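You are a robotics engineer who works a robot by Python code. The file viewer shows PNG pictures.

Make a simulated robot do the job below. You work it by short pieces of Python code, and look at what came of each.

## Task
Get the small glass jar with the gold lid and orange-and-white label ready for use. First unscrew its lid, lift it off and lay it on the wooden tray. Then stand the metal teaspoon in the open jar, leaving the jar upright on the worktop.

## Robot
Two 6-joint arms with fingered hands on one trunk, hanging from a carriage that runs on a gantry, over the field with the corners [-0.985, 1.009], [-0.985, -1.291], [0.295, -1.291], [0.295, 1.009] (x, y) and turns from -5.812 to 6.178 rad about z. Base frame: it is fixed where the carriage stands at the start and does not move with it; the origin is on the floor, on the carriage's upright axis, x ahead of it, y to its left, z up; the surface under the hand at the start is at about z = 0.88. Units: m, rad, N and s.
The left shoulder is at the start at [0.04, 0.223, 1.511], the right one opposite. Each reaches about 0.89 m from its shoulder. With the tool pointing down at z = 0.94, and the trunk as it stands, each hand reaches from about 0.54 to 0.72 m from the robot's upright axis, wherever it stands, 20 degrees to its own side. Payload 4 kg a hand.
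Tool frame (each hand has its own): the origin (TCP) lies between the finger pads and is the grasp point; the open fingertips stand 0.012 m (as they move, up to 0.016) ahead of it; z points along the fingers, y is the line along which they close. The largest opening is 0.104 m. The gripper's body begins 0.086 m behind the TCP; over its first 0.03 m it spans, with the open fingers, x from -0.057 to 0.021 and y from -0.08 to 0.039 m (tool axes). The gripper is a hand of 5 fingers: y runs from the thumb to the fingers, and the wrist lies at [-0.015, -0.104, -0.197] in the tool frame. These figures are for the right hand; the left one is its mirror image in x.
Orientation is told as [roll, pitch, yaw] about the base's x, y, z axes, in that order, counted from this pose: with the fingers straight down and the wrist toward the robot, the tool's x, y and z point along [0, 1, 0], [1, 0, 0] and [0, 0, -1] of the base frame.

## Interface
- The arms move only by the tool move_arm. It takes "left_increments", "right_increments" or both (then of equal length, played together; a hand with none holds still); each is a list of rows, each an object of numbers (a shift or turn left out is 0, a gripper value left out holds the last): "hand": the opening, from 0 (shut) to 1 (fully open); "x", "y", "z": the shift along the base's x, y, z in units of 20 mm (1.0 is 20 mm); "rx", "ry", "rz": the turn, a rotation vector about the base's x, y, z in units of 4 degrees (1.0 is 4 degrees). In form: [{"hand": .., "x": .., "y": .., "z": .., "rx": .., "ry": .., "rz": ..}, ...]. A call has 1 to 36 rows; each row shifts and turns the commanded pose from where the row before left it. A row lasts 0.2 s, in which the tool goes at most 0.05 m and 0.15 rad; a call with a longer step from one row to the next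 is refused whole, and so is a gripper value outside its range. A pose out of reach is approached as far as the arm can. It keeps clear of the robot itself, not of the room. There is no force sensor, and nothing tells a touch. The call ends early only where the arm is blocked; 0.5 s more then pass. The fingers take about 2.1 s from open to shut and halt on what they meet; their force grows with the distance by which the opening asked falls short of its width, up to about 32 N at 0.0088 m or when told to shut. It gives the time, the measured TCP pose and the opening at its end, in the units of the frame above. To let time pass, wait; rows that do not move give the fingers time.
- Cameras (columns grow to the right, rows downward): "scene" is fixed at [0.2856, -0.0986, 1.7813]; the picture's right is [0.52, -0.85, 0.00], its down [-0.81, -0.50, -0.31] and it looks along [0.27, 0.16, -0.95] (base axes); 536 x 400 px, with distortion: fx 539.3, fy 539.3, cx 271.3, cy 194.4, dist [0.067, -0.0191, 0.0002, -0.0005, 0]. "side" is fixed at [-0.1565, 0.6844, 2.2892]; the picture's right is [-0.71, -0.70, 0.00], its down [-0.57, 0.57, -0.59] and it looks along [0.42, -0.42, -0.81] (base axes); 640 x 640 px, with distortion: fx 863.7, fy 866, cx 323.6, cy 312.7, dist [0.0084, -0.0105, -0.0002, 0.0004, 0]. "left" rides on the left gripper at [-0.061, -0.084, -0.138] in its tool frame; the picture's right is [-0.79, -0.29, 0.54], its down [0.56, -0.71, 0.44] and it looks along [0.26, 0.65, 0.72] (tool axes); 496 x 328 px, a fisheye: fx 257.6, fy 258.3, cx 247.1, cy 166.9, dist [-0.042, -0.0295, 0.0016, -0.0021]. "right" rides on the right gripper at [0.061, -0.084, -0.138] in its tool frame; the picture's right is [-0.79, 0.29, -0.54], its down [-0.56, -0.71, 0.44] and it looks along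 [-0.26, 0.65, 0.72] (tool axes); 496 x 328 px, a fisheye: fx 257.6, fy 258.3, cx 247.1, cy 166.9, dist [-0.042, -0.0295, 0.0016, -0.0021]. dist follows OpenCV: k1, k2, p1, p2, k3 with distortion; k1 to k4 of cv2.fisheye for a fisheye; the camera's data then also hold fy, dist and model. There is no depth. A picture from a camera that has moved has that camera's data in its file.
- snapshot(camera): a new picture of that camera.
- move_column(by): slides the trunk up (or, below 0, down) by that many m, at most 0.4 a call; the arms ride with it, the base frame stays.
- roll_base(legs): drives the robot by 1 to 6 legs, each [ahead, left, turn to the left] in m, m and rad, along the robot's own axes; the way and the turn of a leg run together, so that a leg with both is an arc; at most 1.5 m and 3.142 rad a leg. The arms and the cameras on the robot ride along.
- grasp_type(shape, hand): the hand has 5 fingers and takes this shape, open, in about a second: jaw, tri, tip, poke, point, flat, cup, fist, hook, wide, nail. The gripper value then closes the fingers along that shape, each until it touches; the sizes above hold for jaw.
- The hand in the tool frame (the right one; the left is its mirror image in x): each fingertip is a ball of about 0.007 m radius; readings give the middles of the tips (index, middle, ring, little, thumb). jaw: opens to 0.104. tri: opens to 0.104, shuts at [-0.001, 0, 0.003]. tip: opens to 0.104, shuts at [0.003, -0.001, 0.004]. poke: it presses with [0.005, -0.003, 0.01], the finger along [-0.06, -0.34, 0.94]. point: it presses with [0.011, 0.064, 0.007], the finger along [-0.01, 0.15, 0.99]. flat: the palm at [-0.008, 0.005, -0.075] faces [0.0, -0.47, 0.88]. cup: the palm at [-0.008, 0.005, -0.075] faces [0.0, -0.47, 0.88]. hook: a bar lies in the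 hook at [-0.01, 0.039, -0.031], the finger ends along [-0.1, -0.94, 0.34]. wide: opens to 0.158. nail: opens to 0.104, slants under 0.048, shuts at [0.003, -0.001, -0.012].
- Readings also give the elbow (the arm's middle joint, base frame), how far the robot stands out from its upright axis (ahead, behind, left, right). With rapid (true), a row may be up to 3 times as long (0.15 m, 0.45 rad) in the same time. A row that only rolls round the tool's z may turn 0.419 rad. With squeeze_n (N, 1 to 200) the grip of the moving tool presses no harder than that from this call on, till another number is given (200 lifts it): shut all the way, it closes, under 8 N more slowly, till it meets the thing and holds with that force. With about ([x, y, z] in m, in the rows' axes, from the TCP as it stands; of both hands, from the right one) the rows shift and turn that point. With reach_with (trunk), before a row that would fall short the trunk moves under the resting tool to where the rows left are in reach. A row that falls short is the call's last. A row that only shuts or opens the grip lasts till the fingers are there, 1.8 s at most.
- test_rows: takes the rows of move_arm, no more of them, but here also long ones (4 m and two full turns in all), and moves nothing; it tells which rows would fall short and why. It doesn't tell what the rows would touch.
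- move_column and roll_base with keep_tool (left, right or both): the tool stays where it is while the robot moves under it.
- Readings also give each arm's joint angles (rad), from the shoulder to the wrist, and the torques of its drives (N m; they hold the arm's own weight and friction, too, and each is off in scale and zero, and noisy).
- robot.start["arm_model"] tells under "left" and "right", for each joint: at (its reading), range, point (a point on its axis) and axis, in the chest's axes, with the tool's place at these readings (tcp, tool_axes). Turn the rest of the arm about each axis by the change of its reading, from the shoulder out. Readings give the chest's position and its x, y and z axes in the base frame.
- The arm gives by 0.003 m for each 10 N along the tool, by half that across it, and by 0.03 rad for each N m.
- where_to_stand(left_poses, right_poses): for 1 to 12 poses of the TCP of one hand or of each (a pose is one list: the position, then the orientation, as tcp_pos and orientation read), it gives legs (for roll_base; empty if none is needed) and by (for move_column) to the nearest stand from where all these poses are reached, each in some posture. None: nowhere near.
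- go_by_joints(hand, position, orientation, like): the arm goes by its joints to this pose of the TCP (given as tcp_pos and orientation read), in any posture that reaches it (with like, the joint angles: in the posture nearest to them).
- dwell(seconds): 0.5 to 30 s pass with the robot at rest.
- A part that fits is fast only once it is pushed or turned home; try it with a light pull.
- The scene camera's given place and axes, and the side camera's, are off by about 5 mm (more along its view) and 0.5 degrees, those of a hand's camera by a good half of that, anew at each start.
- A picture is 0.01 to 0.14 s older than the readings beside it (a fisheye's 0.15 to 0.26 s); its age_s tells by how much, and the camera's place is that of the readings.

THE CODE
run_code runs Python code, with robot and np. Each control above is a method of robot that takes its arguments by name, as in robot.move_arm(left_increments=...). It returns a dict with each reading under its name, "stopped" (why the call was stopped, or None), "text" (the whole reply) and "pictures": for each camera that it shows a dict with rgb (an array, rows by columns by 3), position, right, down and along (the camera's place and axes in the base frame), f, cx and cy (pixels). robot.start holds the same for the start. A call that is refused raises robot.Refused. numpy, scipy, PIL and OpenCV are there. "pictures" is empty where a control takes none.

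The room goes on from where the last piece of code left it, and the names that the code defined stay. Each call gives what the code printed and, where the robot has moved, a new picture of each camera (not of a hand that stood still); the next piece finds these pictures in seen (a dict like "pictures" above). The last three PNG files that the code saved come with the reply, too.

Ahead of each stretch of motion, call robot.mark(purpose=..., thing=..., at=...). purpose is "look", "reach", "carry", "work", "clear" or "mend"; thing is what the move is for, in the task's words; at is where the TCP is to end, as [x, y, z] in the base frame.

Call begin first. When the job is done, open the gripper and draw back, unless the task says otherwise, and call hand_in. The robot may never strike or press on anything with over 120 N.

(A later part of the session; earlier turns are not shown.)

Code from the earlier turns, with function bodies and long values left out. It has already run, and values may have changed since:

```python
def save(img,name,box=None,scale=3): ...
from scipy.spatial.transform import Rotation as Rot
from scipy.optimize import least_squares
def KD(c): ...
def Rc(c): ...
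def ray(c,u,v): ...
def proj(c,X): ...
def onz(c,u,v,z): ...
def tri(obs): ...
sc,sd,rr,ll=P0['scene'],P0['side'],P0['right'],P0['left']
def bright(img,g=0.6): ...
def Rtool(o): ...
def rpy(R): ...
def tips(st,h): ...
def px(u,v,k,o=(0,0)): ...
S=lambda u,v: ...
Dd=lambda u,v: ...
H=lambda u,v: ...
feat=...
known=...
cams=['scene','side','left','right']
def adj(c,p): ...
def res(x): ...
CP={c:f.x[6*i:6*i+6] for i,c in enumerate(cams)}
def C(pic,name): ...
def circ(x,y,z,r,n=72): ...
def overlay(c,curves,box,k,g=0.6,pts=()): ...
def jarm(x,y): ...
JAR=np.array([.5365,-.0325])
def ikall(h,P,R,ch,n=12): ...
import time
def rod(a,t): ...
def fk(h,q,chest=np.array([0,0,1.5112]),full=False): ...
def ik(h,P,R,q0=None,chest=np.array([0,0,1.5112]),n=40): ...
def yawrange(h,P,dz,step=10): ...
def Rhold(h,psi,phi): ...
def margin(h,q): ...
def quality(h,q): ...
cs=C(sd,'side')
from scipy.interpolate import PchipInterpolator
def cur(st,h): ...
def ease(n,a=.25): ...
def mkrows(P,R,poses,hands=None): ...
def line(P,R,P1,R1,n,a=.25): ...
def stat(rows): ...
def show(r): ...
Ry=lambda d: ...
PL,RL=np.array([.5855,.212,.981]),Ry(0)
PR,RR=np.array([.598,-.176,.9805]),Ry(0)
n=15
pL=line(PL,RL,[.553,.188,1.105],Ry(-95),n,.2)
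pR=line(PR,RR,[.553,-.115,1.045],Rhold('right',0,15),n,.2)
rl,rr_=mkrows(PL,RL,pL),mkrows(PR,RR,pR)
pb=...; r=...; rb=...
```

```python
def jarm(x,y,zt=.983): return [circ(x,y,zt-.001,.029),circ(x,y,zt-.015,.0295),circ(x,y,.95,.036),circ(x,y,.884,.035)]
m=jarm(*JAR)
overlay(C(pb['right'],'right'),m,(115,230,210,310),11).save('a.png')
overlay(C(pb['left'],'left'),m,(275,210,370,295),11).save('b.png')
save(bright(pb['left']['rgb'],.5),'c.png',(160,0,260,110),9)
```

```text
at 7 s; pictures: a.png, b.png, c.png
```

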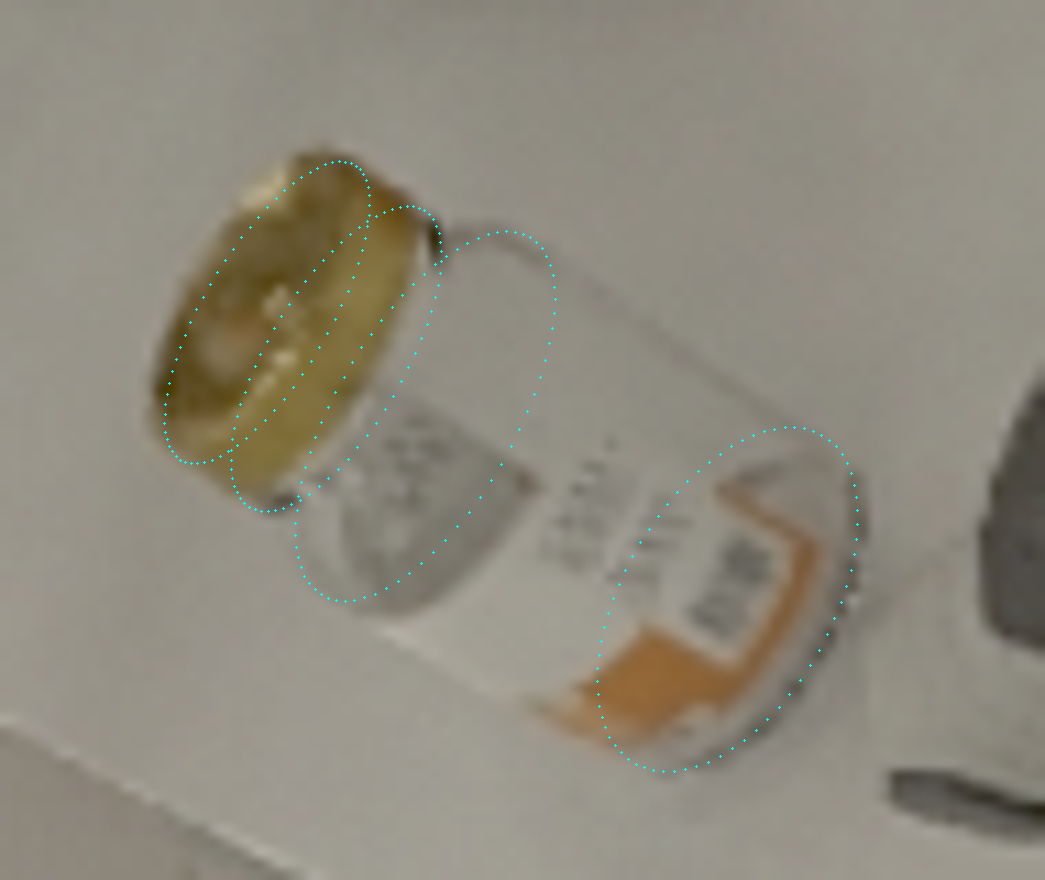

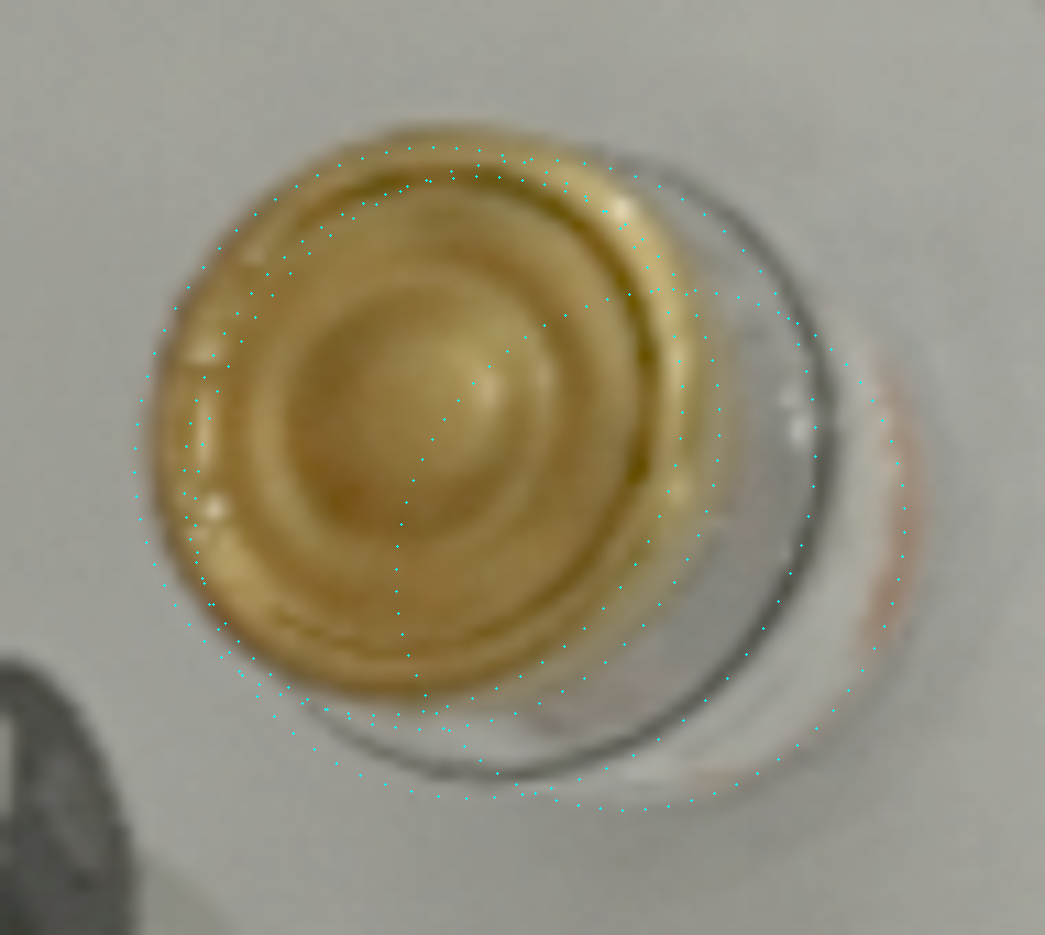

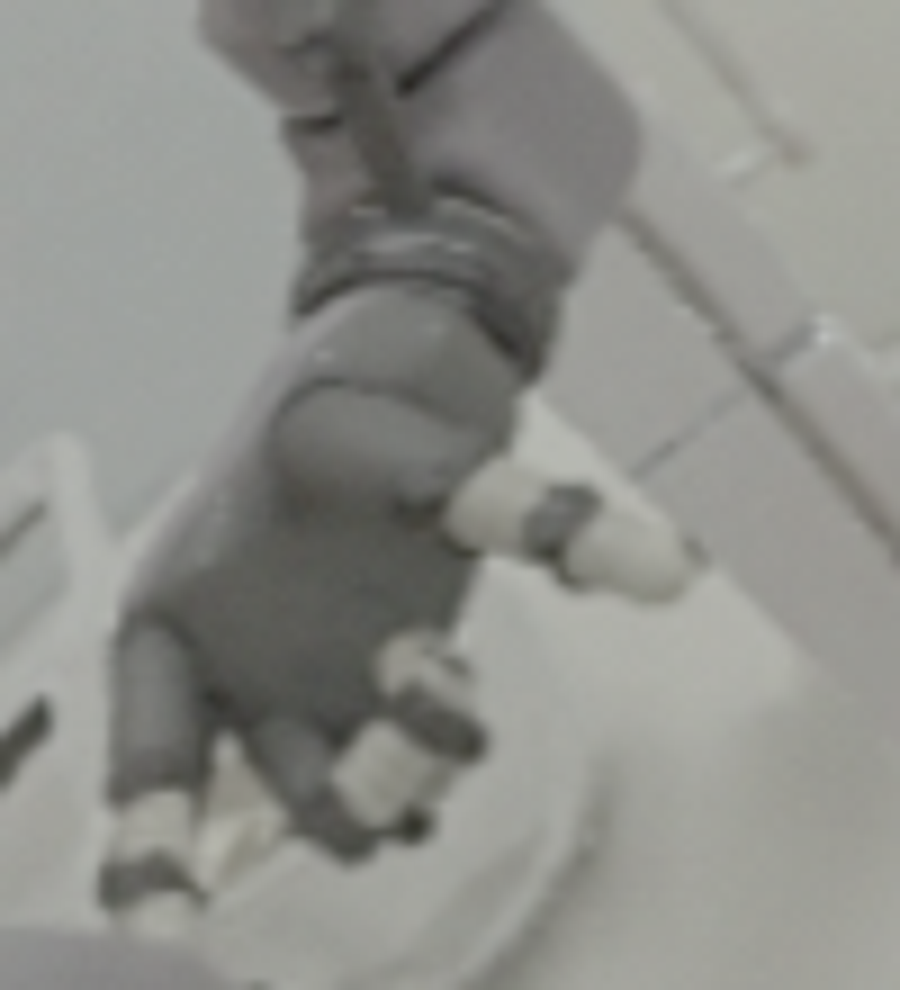

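```python
Pr,Rr=cur(rb,'right');cl=C(pb['left'],'left')
for n_,uv in[('PIP',(345,830)),('DIP',(440,725)),('tip',(425,670)),('idxPIP',(155,795)),('idxMCP',(160,620))]:
    o,d=ray(cl,*px(*uv,9,(160,0)));o=Rr.T@(o-Pr);d=Rr.T@d
    xx=-.028 if not n_.startswith('idx') else .011
    print(n_,o+d*(xx-o[0])/d[0])
print(proj(cl,tips(rb,'right')))
print([px(*uv,9,(160,0)) for uv in[(425,670),(650,555)]])
save(bright(pb['side']['rgb'],.5),'c.png',(400,130,540,230),9)
```

```text
PIP [-0.028   0.025  -0.0328]
DIP [-0.028  -0.0041 -0.0376]
tip [-0.028  -0.0084 -0.0546]
idxPIP [ 0.011   0.0447 -0.0372]
idxMCP [ 0.011   0.0253 -0.0825]
[[177.8762 106.0419]
 [185.3715 112.0571]
 [205.9945  73.6552]
 [209.9439  75.2363]
 [233.6618  63.1135]]
[(206.77777777777777, 74.0), (231.77777777777777, 61.22222222222222)]
at 7 s; pictures: c.png
```

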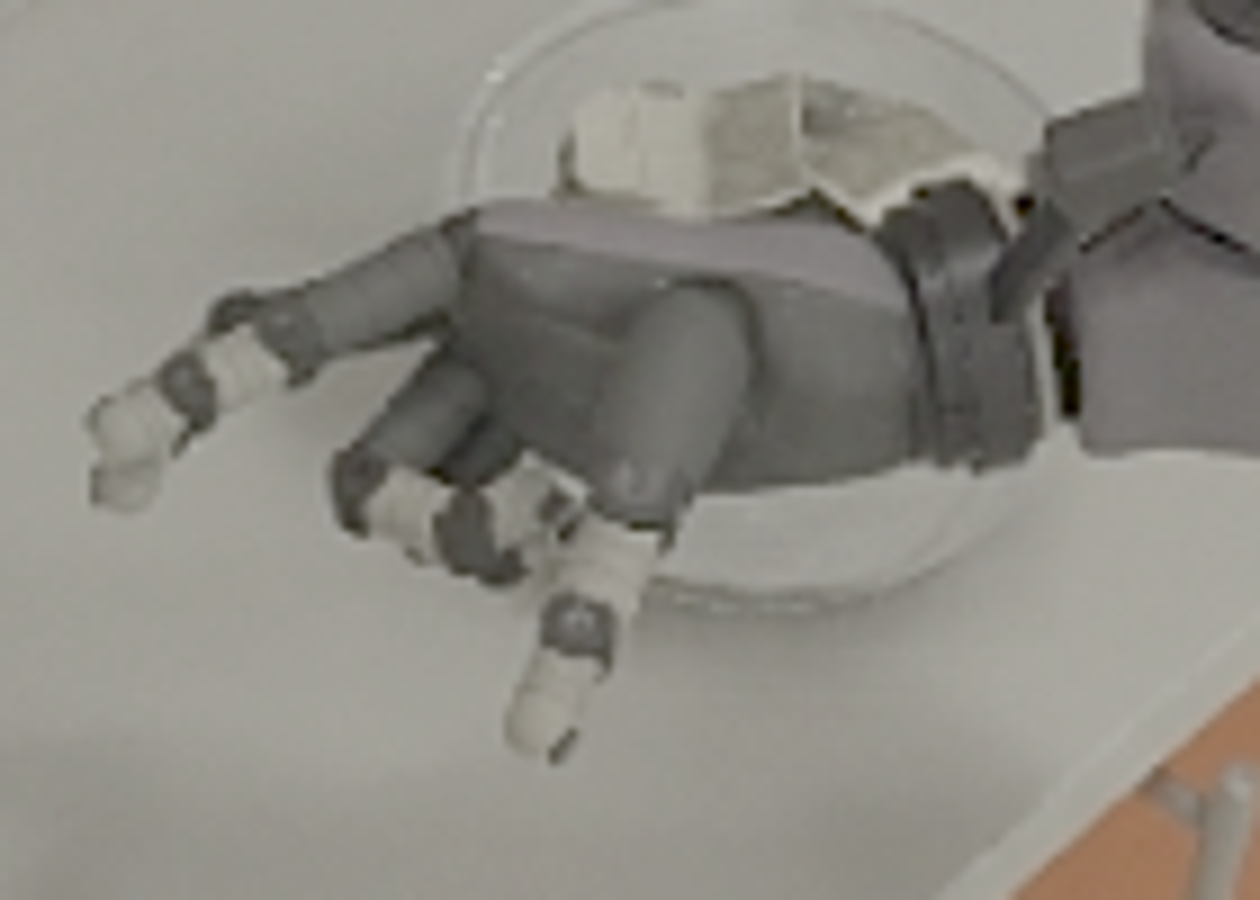

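```python
save(bright(pb['right']['rgb'],.5),'a.png',(120,100,280,240),8)
save(bright(pb['scene']['rgb'],.6),'b.png',(160,100,250,160),13)
save(bright(pb['side']['rgb'],.6),'c.png',(180,355,270,430),12)
```

```text
at 7 s; pictures: a.png, b.png, c.png
```

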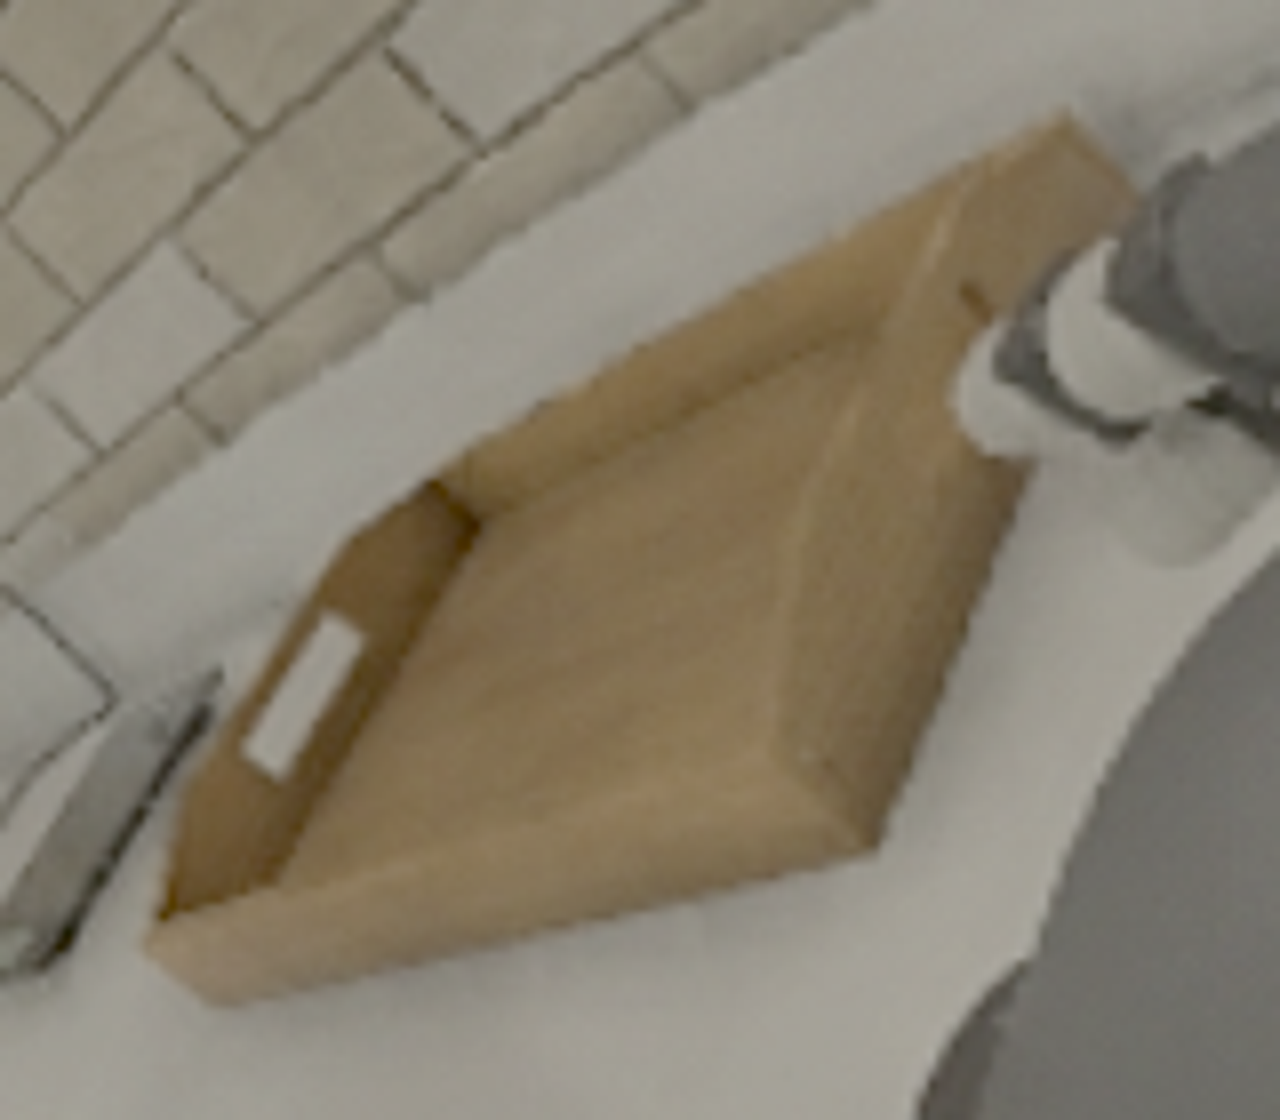

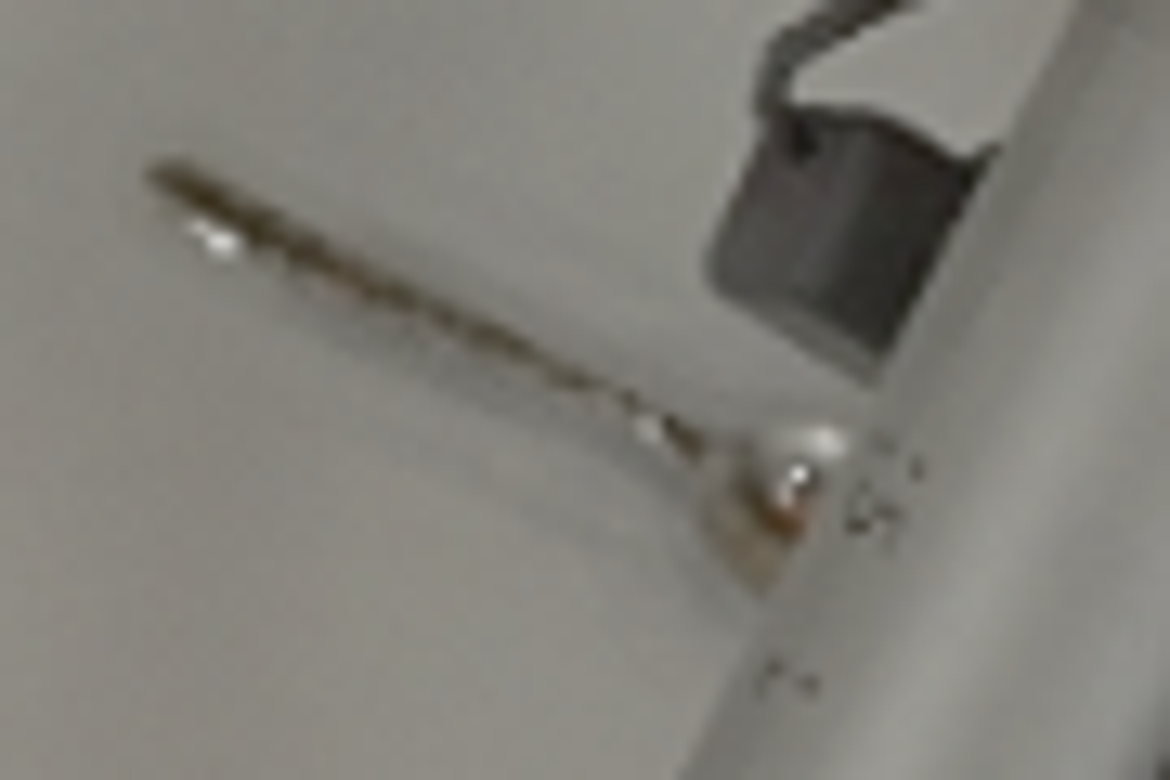

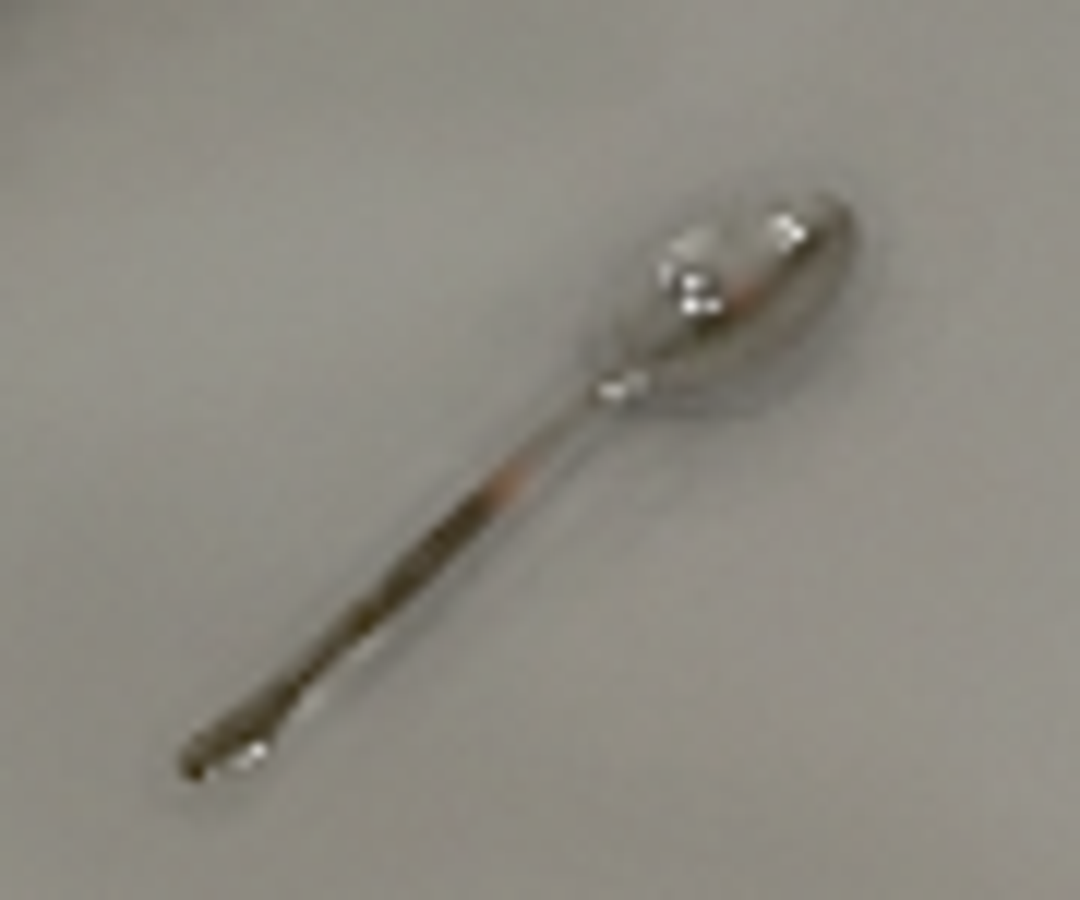

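```python
PIC={'scene':('scene',sc),'side':('side',sd),'left':('left',ll),'right':('right',rr),'left1':('left',pb['left']),'right1':('right',pb['right'])}
A=lambda u,v:px(u,v,8,(120,100))
feat['NRb']['right1']=A(877,852);feat['FRt']['right1']=A(1068,112);feat['NLt']['right1']=A(143,943);feat['NLb']['right1']=A(213,1005)
feat['lid']={'scene':px(399,322,11,(280,170)),'side':px(374,233,12,(300,280)),'right':px(85,385,5,(0,80)),'left1':px(423,411,11,(275,210)),'right1':px(252,298,11,(115,230))}
feat['hend']={'scene':px(145,178,13,(160,100)),'side':px(185,778,12,(180,355))}
tl1,tr1=tips(rb,'left'),tips(rb,'right')
known2=known+[('side',tr1[4],px(545,722,9,(400,130))),('side',tr1[0],px(128,428,9,(400,130))),('left1',tr1[4],px(655,560,9,(160,0)))]
def bundle(known,verbose=True):
    global CP,F
    names=list(feat); hp=[k for k in PIC if PIC[k][0] in('left','right')]
    o=24+6*len(hp)
    x0=np.r_[np.zeros(o),np.concatenate([tri([(PIC[c][1],*uv) for c,uv in feat[n].items()])[0] for n in names])]
    def res(x):
        Cc={};r=[]
        for k,(c,pic) in PIC.items():
            p=x[6*cams.index(c):6*cams.index(c)+6].copy()
            if k in hp:
                e=x[24+6*hp.index(k):30+6*hp.index(k)];p+=e;r+=list(e[:3]/.0008)+list(e[3:]/.002)
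            Cc[k]=adj(pic,p)
        for i,c in enumerate(cams):
            k=1 if i<2 else .6
            r+=list(x[6*i:6*i+3]/(k*np.array([.004,.004,.007])))+list(x[6*i+3:6*i+6]/(k*.007))
        for j,n in enumerate(names):
            for c,uv in feat[n].items(): r+=list((proj(Cc[c],x[o+3*j:o+3+3*j])[0]-uv)/(0.7 if c in('scene','side') else 1.0))
        for c,X,uv in known: r+=list((proj(Cc[c],X)[0]-uv)/(1.0 if c in('scene','side') else 2.5))
        r.append((x[o+2]-x[o+3*4+2])/.001)
        return np.array(r)
    f=least_squares(res,x0,x_scale=.01,loss='soft_l1',f_scale=2)
    CP={c:f.x[6*i:6*i+6] for i,c in enumerate(cams)}
    cov=np.linalg.inv(f.jac.T@f.jac);F={n:f.x[o+3*j:o+3+3*j] for j,n in enumerate(names)}
    if verbose:
        print(f.cost,CP)
        for j,n in enumerate(names): print(n,F[n],np.sqrt(np.diag(cov))[o+3*j:o+3+3*j])
bundle(known2)
```

```text
30.743587246208048 {'scene': array([ 0.0023,  0.0018,  0.0014, -0.0072,  0.0031,  0.0116]), 'side': array([ 0.0014,  0.0005,  0.0023,  0.0023, -0.002 ,  0.0038]), 'left': array([-0.0003,  0.0002, -0.0006, -0.0019,  0.0003, -0.005 ]), 'right': array([ 0.0023,  0.0027, -0.004 , -0.0042, -0.0002,  0.0001])}
NRb [ 0.7161 -0.0804  0.8809] [0.0016 0.0011 0.0021]
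NRt [ 0.7203 -0.0804  0.9232] [0.0023 0.0012 0.0028]
FRt [ 0.9911 -0.0797  0.9226] [0.0028 0.0015 0.0025]
NLt [0.7216 0.3152 0.9245] [0.0022 0.0017 0.0032]
NLb [0.7183 0.3182 0.8811] [0.002  0.0017 0.0022]
FLt [0.9953 0.3154 0.9202] [0.004  0.0019 0.0039]
spoontip [0.5763 0.149  0.889 ] [0.0016 0.001  0.0036]
neck [0.5766 0.1954 0.8864] [0.0015 0.0011 0.0033]
lid [ 0.5351 -0.0324  0.9837] [0.0011 0.001  0.002 ]
hend [0.5746 0.2877 0.879 ] [0.002  0.0015 0.0036]
at 7 s; pictures: none, as the robot has not moved
```

```python
JAR=np.array([.5352,-.0324])
r=robot.move_column(by=-0.065);show(r)
def spline(P,R,way,n,a=.25,rotfrac=1.0,R1=None):
    pts=np.array([P]+list(way),float);d=np.r_[0,np.cumsum(np.linalg.norm(np.diff(pts,axis=0),axis=1))]
    f=PchipInterpolator(d/d[-1],pts);R1=R if R1 is None else R1
    w=Rot.from_matrix(R1@R.T).as_rotvec()
    return [(f(u),Rot.from_rotvec(w*min(1,u/rotfrac)).as_matrix()@R) for u in ease(n,a)]
PL,RL=cur(r,'left');PR,RR=cur(r,'right')
HOLD=np.array([JAR[0],JAR[1]-.0052,.934]);RH=Rhold('right',0,15)
n=16
pR=spline(PR,RR,[HOLD+[0,-.075,.006],HOLD],n,.4,.7,RH)
pL=line(PL,RL,np.r_[JAR,1.008],Ry(-112),n,.3)
rl,rr_=mkrows(PL,RL,pL),mkrows(PR,RR,pR)
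print(stat(rl),stat(rr_))
ch=np.array(r['chest position'])
for h,pp in(('left',pL),('right',pR)):
    q=r[h+'_joint angles']
    for p,R in pp:
        q,e=ik(h,p,R,q,ch)
    print(h,q,e,fk(h,q,ch,full=True)[2][[3,5]])
print(robot.test_rows(left_increments=rl,right_increments=rr_)['text'])
```

```text
stopped None
  t 8.5
  left_tcp_pos [0.5373, -0.031, 1.0415]
  left_orientation [0.005, -0.003, -1.659]
  left_width 0.1039
  left_shape tri
  left_fingertips [[-0.0105, 0.0573, 0.0028], [0.0096, 0.0586, 0.0032], [0.0261, -0.0073, -0.0553], [0.0414, -0.0097, -0.0622], [-0.0002, -0.0608, 0.0019]]
  left_joint angles [0.62, 0.047, 0.0, 1.347, 0.742, -1.939, -1.4]
  left_joint torques [17.59, 1.25, 0.06, 6.35, -0.01, 0.23, 0.11]
  left_elbow [0.249, 0.021, 1.185]
  right_tcp_pos [0.5351, -0.3353, 0.9811]
  right_orientation [1.308, -0.001, -0.003]
  right_width 0.1036
  right_shape tri
  right_fingertips [[0.0113, 0.0584, 0.0029], [-0.0101, 0.0593, 0.0045], [-0.0261, -0.0079, -0.0547], [-0.0424, -0.0101, -0.0621], [-0.0004, -0.0598, 0.0027]]
  right_joint angles [0.22, 0.159, 0.0, 1.306, 1.499, -0.955, -0.063]
  right_joint torques [7.75, 1.17, -0.27, 10.03, 0.89, 0.27, -0.18]
  right_elbow [0.126, -0.495, 1.1204]
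  trunk travel left (down, up) [-0.619, 0.181]
  robot x, y, heading [-0.0187, -0.2213, -0.004]
  chest position [-0.0171, -0.2174, 1.4464]
(np.float64(0.00299727696417932), np.float64(0.026393848660120317)) (np.float64(0.03137814481769118), np.float64(0.0004921367999236776))
left [ 0.7182  0.0066  0.      1.0637  0.6551 -1.971  -1.755 ] 2.146349923736475e-06 [[0.2722 0.0079 1.2073]
 [0.5882 0.0589 1.2053]]
right [ 0.4635 -0.3443  0.      0.6776  1.4255 -0.6174 -0.5342] 5.360057213864395e-05 [[ 0.1947 -0.3242  1.1702]
 [ 0.4307 -0.2321  0.9707]]
right hand would fall short: row 10, 11, 12, 13, 14, 15 (row 10: the arm would meet the robot's body; short by 0.032 m and 0.0 rad; no clear posture reaches the last pose from here; with reach_with the robot looks for a place from which the rows are in reach)
left fingertips at the last pose, as now bent (base frame): [[0.502, -0.081, 1.004], [0.521, -0.09, 1.003], [0.561, -0.035, 1.062], [0.577, -0.038, 1.069], [0.557, 0.024, 1.005]]
right fingertips at the last pose, as now bent (base frame): [[0.593, -0.031, 0.943], [0.594, -0.035, 0.923], [0.527, -0.096, 0.923], [0.525, -0.107, 0.909], [0.475, -0.034, 0.933]]
at 9 s; pictures: scene, right, left, side
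```

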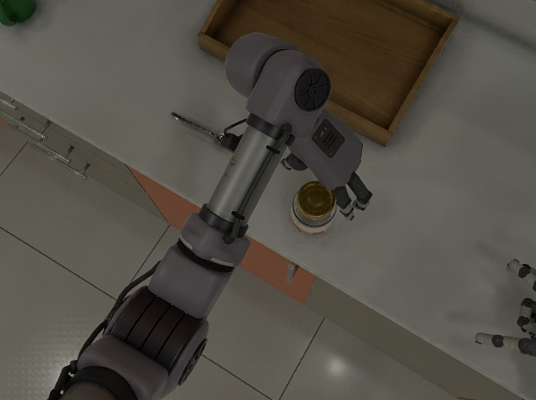

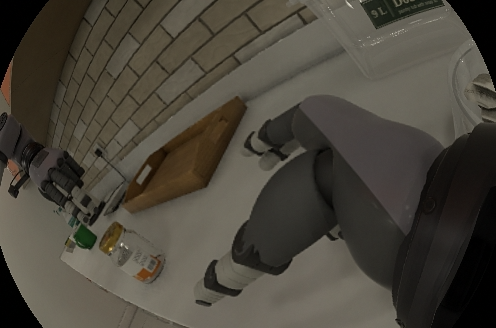

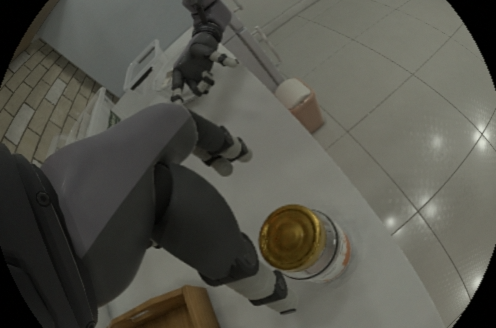

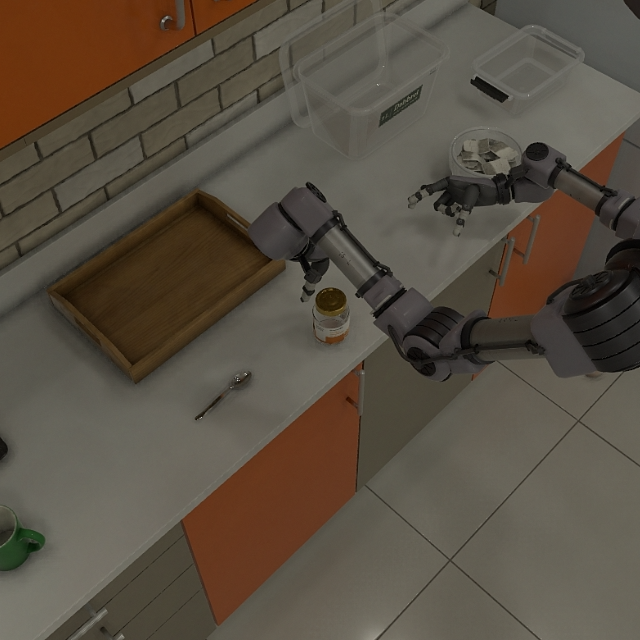

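```python
st=r
q=st['right_joint angles']
for i,(p,R) in enumerate(pR):
    q,e=ik('right',p,R,q,ch);print(i+1,p,q.round(2))
print(robot.test_rows(right_increments=rr_)['text'].split('\n')[0])
t=robot.test_rows(right_increments=rr_);print({k:v for k,v in t.items() if k not in('pictures','text')})
def probe(h,P1,R1,n=12,st_=None):
    P,R=cur(st_ or st,h);pp=line(P,R,P1,R1,n,1e-3)
    return robot.test_rows(**{h+'_increments':mkrows(P,R,pp)})['text'].split('\n')[0]
print(robot.where_to_stand(right_poses=[list(HOLD)+list(rpy(RH))])['text'])
```

```text
1 [ 0.5351 -0.3329  0.9805] [ 0.22  0.16  0.    1.3   1.5  -0.95 -0.07]
2 [ 0.5351 -0.3258  0.9786] [ 0.22  0.14  0.    1.3   1.49 -0.95 -0.07]
3 [ 0.5351 -0.3138  0.9756] [ 0.22  0.12  0.    1.3   1.47 -0.94 -0.07]
4 [ 0.5351 -0.2971  0.9715] [ 0.22  0.08  0.    1.29  1.44 -0.93 -0.08]
5 [ 0.5351 -0.2755  0.9666] [ 0.23  0.04  0.    1.27  1.4  -0.92 -0.1 ]
6 [ 0.5352 -0.2491  0.961 ] [ 0.23 -0.02  0.    1.24  1.36 -0.9  -0.12]
7 [ 0.5352 -0.2183  0.9551] [ 0.24 -0.08  0.    1.2   1.32 -0.87 -0.15]
8 [ 0.5352 -0.1874  0.9498] [ 0.26 -0.14  0.    1.15  1.29 -0.84 -0.18]
9 [ 0.5352 -0.1564  0.9453] [ 0.28 -0.19  0.    1.09  1.28 -0.8  -0.22]
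10 [ 0.5352 -0.1254  0.9414] [ 0.31 -0.24  0.    1.02  1.27 -0.76 -0.27]
11 [ 0.5352 -0.0987  0.9386] [ 0.34 -0.28  0.    0.94  1.28 -0.72 -0.33]
12 [ 0.5352 -0.0767  0.9367] [ 0.37 -0.31  0.    0.87  1.31 -0.69 -0.38]
13 [ 0.5352 -0.0596  0.9354] [ 0.41 -0.33  0.    0.8   1.34 -0.66 -0.43]
14 [ 0.5352 -0.0474  0.9346] [ 0.43 -0.34  0.    0.74  1.38 -0.63 -0.48]
15 [ 0.5352 -0.04    0.9341] [ 0.46 -0.34  0.    0.69  1.41 -0.62 -0.52]
16 [ 0.5352 -0.0376  0.934 ] [ 0.46 -0.34  0.    0.68  1.43 -0.62 -0.53]
right hand would fall short: row 10, 11, 12, 13, 14, 15 (row 10: the arm would meet the robot's body; short by 0.032 m and 0.0 rad; no clear posture reaches the last pose from here; with reach_with the robot looks for a place from which the rows are in reach)
{'stopped': None, 'right hand would fall short': "row 10, 11, 12, 13, 14, 15 (row 10: the arm would meet the robot's body; short by 0.032 m and 0.0 rad; no clear posture reaches the last pose from here; with reach_with the robot looks for a place from which the rows are in reach)", 'right fingertips at the last pose, as now bent (base frame)': [[0.593, -0.031, 0.943], [0.594, -0.035, 0.923], [0.527, -0.096, 0.923], [0.525, -0.107, 0.909], [0.475, -0.034, 0.933]]}
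legs: [[0.0, 0.0, 0.262]]
by: -0.2
at 9 s; pictures: scene, side
```

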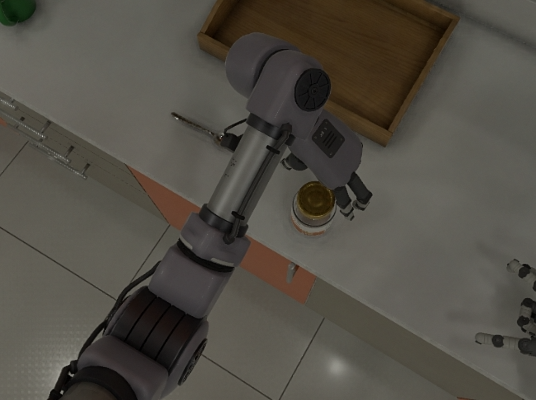

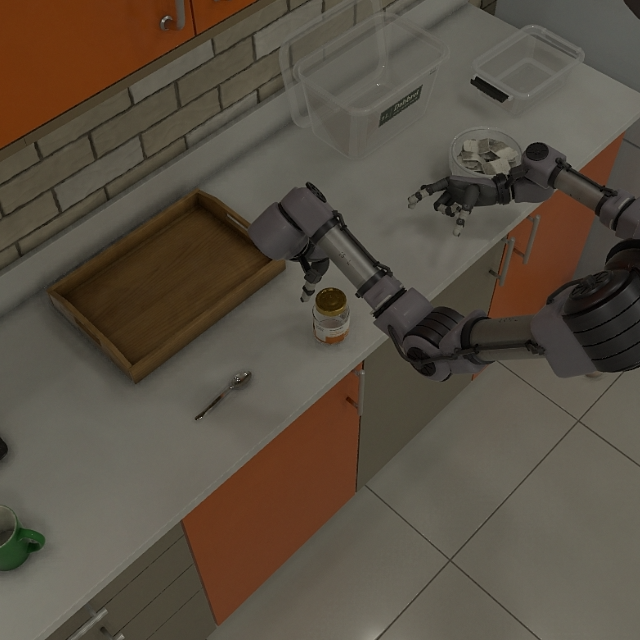

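```python
import re
def probe_q(h,qs,st_=None):
    st_=st_ or st;P,R=cur(st_,h);ch=np.array(st_['chest position'])
    pp=[fk(h,q,ch) for q in qs]
    t=robot.test_rows(**{h+'_increments':mkrows(P,R,pp)})['text'].split('\n')[0]
    m_=re.search(r'\(row (\d+): ([^;]*)',t)
    return (int(m_.group(1)),m_.group(2)) if m_ else (None,t[:60])
t0=time.time()
for h in('right',):
  q0=np.array(st[h+'_joint angles'])
  for q1,q4 in[(0.0,1.0),(.2,.8),(.35,.8),(.5,.7),(.65,.7),(.8,.7),(1.0,.7)]:
    qa=q0.copy();qa[0]=q1;qa[3]=q4;qa[1]=-.1
    qs=[q0+(qa-q0)*u for u in np.linspace(.1,1,10)]
    for v in np.arange(-.12,-.401,-.02):
        qb=qa.copy();qb[1]=v;qs.append(qb)
    i,t=probe_q(h,qs)
    print(h,q1,q4,i,None if i is None else qs[i][1].round(2),t)
print(time.time()-t0)
```

```text
right 0.0 1.0 16 -0.24 the arm would meet the robot's body
right 0.2 0.8 15 -0.22 the arm would meet the robot's body
right 0.35 0.8 16 -0.24 the arm would meet the robot's body
right 0.5 0.7 19 -0.3 the arm would meet the robot's body
right 0.65 0.7 21 -0.34 the arm would meet the robot's body
right 0.8 0.7 24 -0.4 the arm would meet the robot's body
right 1.0 0.7 None None every row is in reach
2.621302843093872
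at 9 s; pictures: scene, side
```

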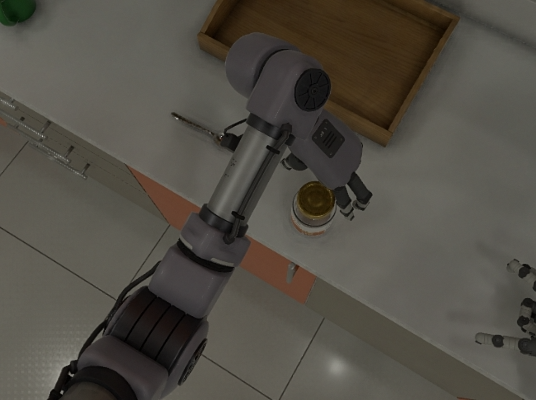

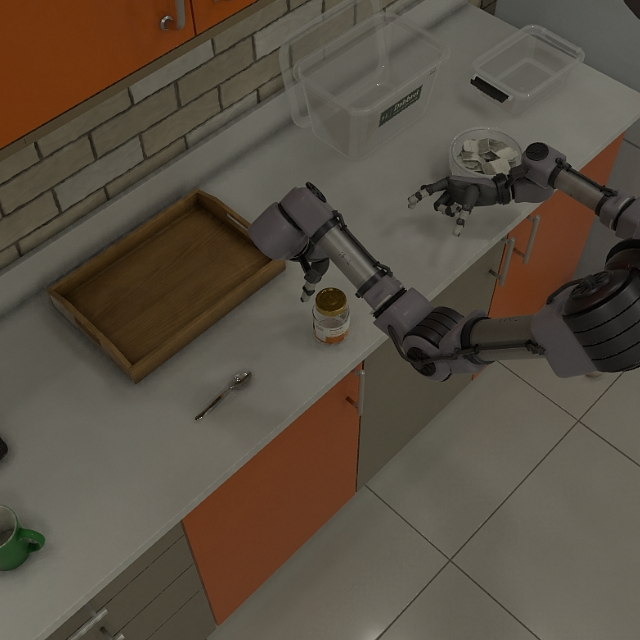

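```python
def lim(q1): return np.interp(q1,[0,.2,.35,.5,.65,.8,.9],[-.22,-.205,-.225,-.28,-.325,-.38,-.40])
def bm(q): return q[1]-lim(q[0])
def yawset(h,P,dz,step=10,mar=.0):
    ch=np.array([0,0,1.5112+dz]);ok={}
    q,e=ik(h,P,Rtool([0,0,np.radians(-60)]),[.6,-.1,0,1.1,.5,-1.4,-.9],ch)
    q1=q
    for sg in(-1,1):
        q=q1
        for y in range(0,231,step):
            a=-60+sg*y
            q,e=ik(h,P,Rtool([0,0,np.radians(a)]),q,ch,15)
            if e>1e-3 or bm(q)<mar or quality(h,q)<.015: break
            ok[a]=q
    return (min(ok),max(ok)) if ok else None
def besthold(x,y,dz,phis=(15,),z=.934):
    ch=np.array([0,0,1.5112+dz]);best=None
    for phi in phis:
        q=[.6,-.3,0,.8,1.2,-.6,-.4]
        for psi in range(-20,41,10):
            R=Rhold('right',psi,phi)
            q2,e=ik('right',np.array([x,y,z])-.0052*np.array([R[0,2],R[1,2],0]),R,[.6,-.3,0,.8,1.2,-.6,-.4],ch,25)
            if e<1e-3 and quality('right',q2)>.015 and (best is None or bm(q2)>best[0]): best=(round(float(bm(q2)),3),psi,phi,round(float(quality('right',q2)),3))
    return best
t0=time.time()
for dz in(-.25,-.2,-.15,-.1,-.065,-.03):
    for x in(.5,.55,.6,.65):
        o=[]
        for y in(.1,.13,.16,.19,.22):
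            b=besthold(x,y,dz)
            if b and b[0]>0: o.append((y,b,yawset('left',np.array([x,y,.984]),dz)))
        print(dz,x,o)
print(time.time()-t0)
```

```text
-0.25 0.5 [(0.1, (0.025, 40, 15, 0.081), None)]
-0.25 0.55 [(0.1, (0.134, 40, 15, 0.054), (-60, -60)), (0.13, (0.094, 40, 15, 0.048), (-60, -40)), (0.16, (0.063, 40, 15, 0.041), (-60, -30)), (0.19, (0.039, 40, 15, 0.03), (-60, -10))]
-0.25 0.6 [(0.1, (0.17, 30, 15, 0.045), (-80, -40)), (0.13, (0.134, 30, 15, 0.039), (-80, -30)), (0.16, (0.101, 30, 15, 0.03), (-80, -10))]
-0.25 0.65 [(0.1, (0.195, 20, 15, 0.033), (-100, -20)), (0.13, (0.161, 20, 15, 0.024), (-100, -10))]
-0.2 0.5 [(0.1, (0.057, 40, 15, 0.067), None), (0.13, (0.01, 40, 15, 0.063), (-60, -60))]
-0.2 0.55 [(0.1, (0.191, 40, 15, 0.024), (-80, -60)), (0.13, (0.041, 30, 15, 0.056), (-80, -40)), (0.16, (0.003, 30, 15, 0.05), (-80, -30))]
-0.2 0.6 [(0.1, (0.106, 20, 15, 0.051), (-100, -40)), (0.13, (0.065, 20, 15, 0.047), (-100, -30)), (0.16, (0.034, 20, 15, 0.04), (-90, -10)), (0.19, (0.016, 20, 15, 0.03), (-90, 0))]
-0.2 0.65 [(0.1, (0.125, 10, 15, 0.04), (-100, -20)), (0.13, (0.094, 10, 15, 0.034), (-100, -10)), (0.16, (0.078, 10, 15, 0.023), (-100, 10))]
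-0.15 0.5 [(0.1, (0.106, 40, 15, 0.042), None), (0.13, (0.07, 40, 15, 0.035), (-80, -60)), (0.16, (0.049, 40, 15, 0.024), (-80, -40))]
-0.15 0.55 [(0.1, (0.145, 30, 15, 0.032), (-100, -60)), (0.13, (0.119, 30, 15, 0.023), (-90, -40))]
-0.15 0.6 [(0.1, (0.06, 10, 15, 0.049), (-120, -40)), (0.13, (0.021, 10, 15, 0.044), (-120, -30))]
-0.15 0.65 [(0.1, (0.076, 0, 15, 0.035), (-90, -20)), (0.13, (0.048, 0, 15, 0.028), (-90, -10)), (0.16, (0.045, 0, 15, 0.016), (-90, 10))]
-0.1 0.5 [(0.1, (0.094, 30, 15, 0.04), None), (0.13, (0.059, 30, 15, 0.033), (-100, -50)), (0.16, (0.036, 30, 15, 0.022), (-90, -40))]
-0.1 0.55 [(0.1, (0.125, 20, 15, 0.028), (-120, -60)), (0.13, (0.1, 20, 15, 0.018), (-110, -40))]
-0.1 0.6 [(0.1, (0.032, 0, 15, 0.038), (-110, -40)), (0.13, (0.003, 0, 15, 0.032), (-110, -30))]
-0.1 0.65 [(0.1, (0.075, -10, 15, 0.018), (-80, -20))]
-0.065 0.5 [(0.1, (0.06, 20, 15, 0.041), None), (0.13, (0.026, 20, 15, 0.035), (-110, -50)), (0.16, (0.005, 20, 15, 0.025), (-110, -30))]
-0.065 0.55 [(0.1, (0.09, 10, 15, 0.028), (-140, -60)), (0.13, (0.067, 10, 15, 0.019), (-140, -40))]
-0.065 0.6 [(0.1, (0.006, -10, 15, 0.026), (-100, -40))]
-0.065 0.65 []
-0.03 0.5 [(0.1, (0.038, 10, 15, 0.034), None), (0.13, (0.01, 10, 15, 0.028), (-130, -50)), (0.16, (0.002, 10, 15, 0.015), (-120, -30))]
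-0.03 0.55 [(0.1, (0.081, 0, 15, 0.017), (-120, -50))]
-0.03 0.6 []
-0.03 0.65 []
11.195986270904541
at 9 s; pictures: none, as the robot has not moved
```

```python
def besthold(x,y,dz,phis=(15,25),z=.934,qmin=.014):
    ch=np.array([0,0,1.5112+dz]);best=None
    for phi in phis:
        for psi in range(-10,36,5):
            R=Rhold('right',psi,phi)
            q2,e=ik('right',np.array([x,y,z])-.0052*np.array([R[0,2],R[1,2],0]),R,[.5,-.25,0,.75,1.3,-.7,-.4],ch,20)
            if e<5e-4 and quality('right',q2)>qmin and (best is None or bm(q2)>best[0]): best=(round(float(bm(q2)),3),psi,phi,round(float(quality('right',q2)),3))
    return best
t0=time.time();out=[]
for dz in(-.11,-.085,-.065,-.045,-.025,0):
    for x in(.49,.51,.53,.55,.57,.59):
        for y in(.13,.15,.17):
            ys=yawset('left',np.array([x,y,.984]),dz,5)
            if not ys or ys[1]-ys[0]<105: continue
            b=besthold(x,y,dz)
            if b and b[0]>-.01: out.append((ys[1]-ys[0],ys,dz,x,y,b))
for o in sorted(out,reverse=True): print(o)
print(time.time()-t0)
```

```text
(155, (-185, -30), 0, 0.49, 0.15, (-0.002, 15, 25, 0.016))
(155, (-185, -30), -0.025, 0.51, 0.15, (-0.007, 5, 15, 0.018))
(145, (-185, -40), 0, 0.49, 0.13, (0.002, 15, 25, 0.026))
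(125, (-165, -40), -0.025, 0.51, 0.13, (0.056, 20, 25, 0.015))
(115, (-125, -10), -0.11, 0.59, 0.17, (0.013, 15, 25, 0.021))
(115, (-130, -15), -0.085, 0.57, 0.17, (0.003, 15, 25, 0.019))
(115, (-140, -25), -0.11, 0.57, 0.15, (0.059, 15, 15, 0.02))
(110, (-125, -15), -0.065, 0.57, 0.17, (-0.004, 10, 25, 0.014))
(110, (-125, -15), -0.11, 0.57, 0.17, (0.005, 20, 25, 0.025))
(110, (-135, -25), -0.045, 0.55, 0.15, (-0.001, 0, 15, 0.017))
(110, (-140, -30), -0.065, 0.55, 0.15, (-0.009, 15, 25, 0.031))
(110, (-150, -40), -0.045, 0.53, 0.13, (0.067, 10, 15, 0.015))
(110, (-150, -40), -0.085, 0.55, 0.13, (0.098, 25, 25, 0.014))
(105, (-125, -20), -0.11, 0.59, 0.15, (0.067, 10, 15, 0.015))
(105, (-130, -25), -0.085, 0.57, 0.15, (0.008, 15, 25, 0.029))
(105, (-140, -35), -0.11, 0.57, 0.13, (0.113, 25, 25, 0.015))
(105, (-145, -40), 0, 0.51, 0.13, (0.01, 10, 25, 0.021))
13.05515456199646
at 9 s; pictures: none, as the robot has not moved
```

```python
def short(t):
    return ' | '.join(l for l in t.split('\n') if 'fingertips' not in l)
def emu(x,y,dz,psi,phi,a0,a1,zl=.984,step=6,verbose=False):
    ch=np.array(st['chest position']);off=np.array([ch[0]+x-JAR[0],ch[1]+y-JAR[1],ch[2]-1.5112-dz])
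    PL,RL=cur(st,'left');PR,RR=cur(st,'right')
    R=Rhold('right',psi,phi);Hh=np.r_[JAR,.934]-.0052*np.array([R[0,2],R[1,2],0])+off
    Lp=np.r_[JAR,zl]+off
    pl=line(PL,RL,Lp,Ry(-95),2,1e-3);pr=line(PR,RR,Hh,R,2,1e-3)
    angs=list(np.arange(-95,a0-.1,-10))+list(np.arange(-95,a1+.1,step))
    res=[]
    for seq in(np.arange(-95,a0-.1,-5),np.arange(-95,a1+.1,3)):
        pl2=pl+[(Lp,Ry(a)) for a in seq];pr2=pr+[pr[-1]]*len(seq)
        t=robot.test_rows(left_increments=mkrows(PL,RL,pl2),right_increments=mkrows(PR,RR,pr2))['text']
        m_=re.search(r'left hand would fall short: [^(]*\(row (\d+): ([^;]*)',t)
        res.append((float(seq[max(0,int(m_.group(1))-3)]),m_.group(2)) if m_ else (float(seq[-1]),'ok'))
        if verbose: print(short(t))
    m_=re.search(r'right hand would fall short: [^(]*\(row (\d+): ([^;]*;[^;]*)',t)
    return res,(m_.groups() if m_ else 'hold ok')
for a in[(.55,.14,-.065,10,15),(.51,.135,-.025,15,20),(.508,.14,-.022,10,15),(.508,.14,-.022,15,20),(.50,.14,-.012,15,22),(.508,.15,-.022,10,15),(.508,.15,-.022,15,22)]:
    print(a,emu(*a,-200,-10))
```

```text
(0.55, 0.14, -0.065, 10, 15) ([(-155.0, 'the arm is stretched'), (-29.0, "the arm would meet the robot's body")], 'hold ok')
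(0.51, 0.135, -0.025, 15, 20) ([(-195.0, 'joint 3, 6 at its end (1 is at the shoulder)'), (-32.0, "the arm would meet the robot's body")], 'hold ok')
(0.508, 0.14, -0.022, 10, 15) ([(-195.0, 'joint 3, 6 at its end (1 is at the shoulder)'), (-29.0, "the arm would meet the robot's body")], ('2', 'the arm is stretched; short by 0.01 m and 0.0 rad'))
(0.508, 0.14, -0.022, 15, 20) ([(-195.0, 'joint 3, 6 at its end (1 is at the shoulder)'), (-29.0, "the arm would meet the robot's body")], ('2', 'the arm is stretched; short by 0.005 m and 0.0 rad'))
(0.5, 0.14, -0.012, 15, 22) ([(-195.0, 'joint 6 at its end (1 is at the shoulder)'), (-29.0, "the arm would meet the robot's body")], 'hold ok')
(0.508, 0.15, -0.022, 10, 15) ([(-190.0, 'joint 6 at its end (1 is at the shoulder)'), (-23.0, "the arm would meet the robot's body")], ('2', 'the arm is stretched; short by 0.015 m and 0.017 rad'))
(0.508, 0.15, -0.022, 15, 22) ([(-190.0, 'joint 6 at its end (1 is at the shoulder)'), (-23.0, "the arm would meet the robot's body")], ('2', "the arm would meet the robot's body; short by 0.062 m and 0.07 rad"))
at 9 s; pictures: scene, side
```

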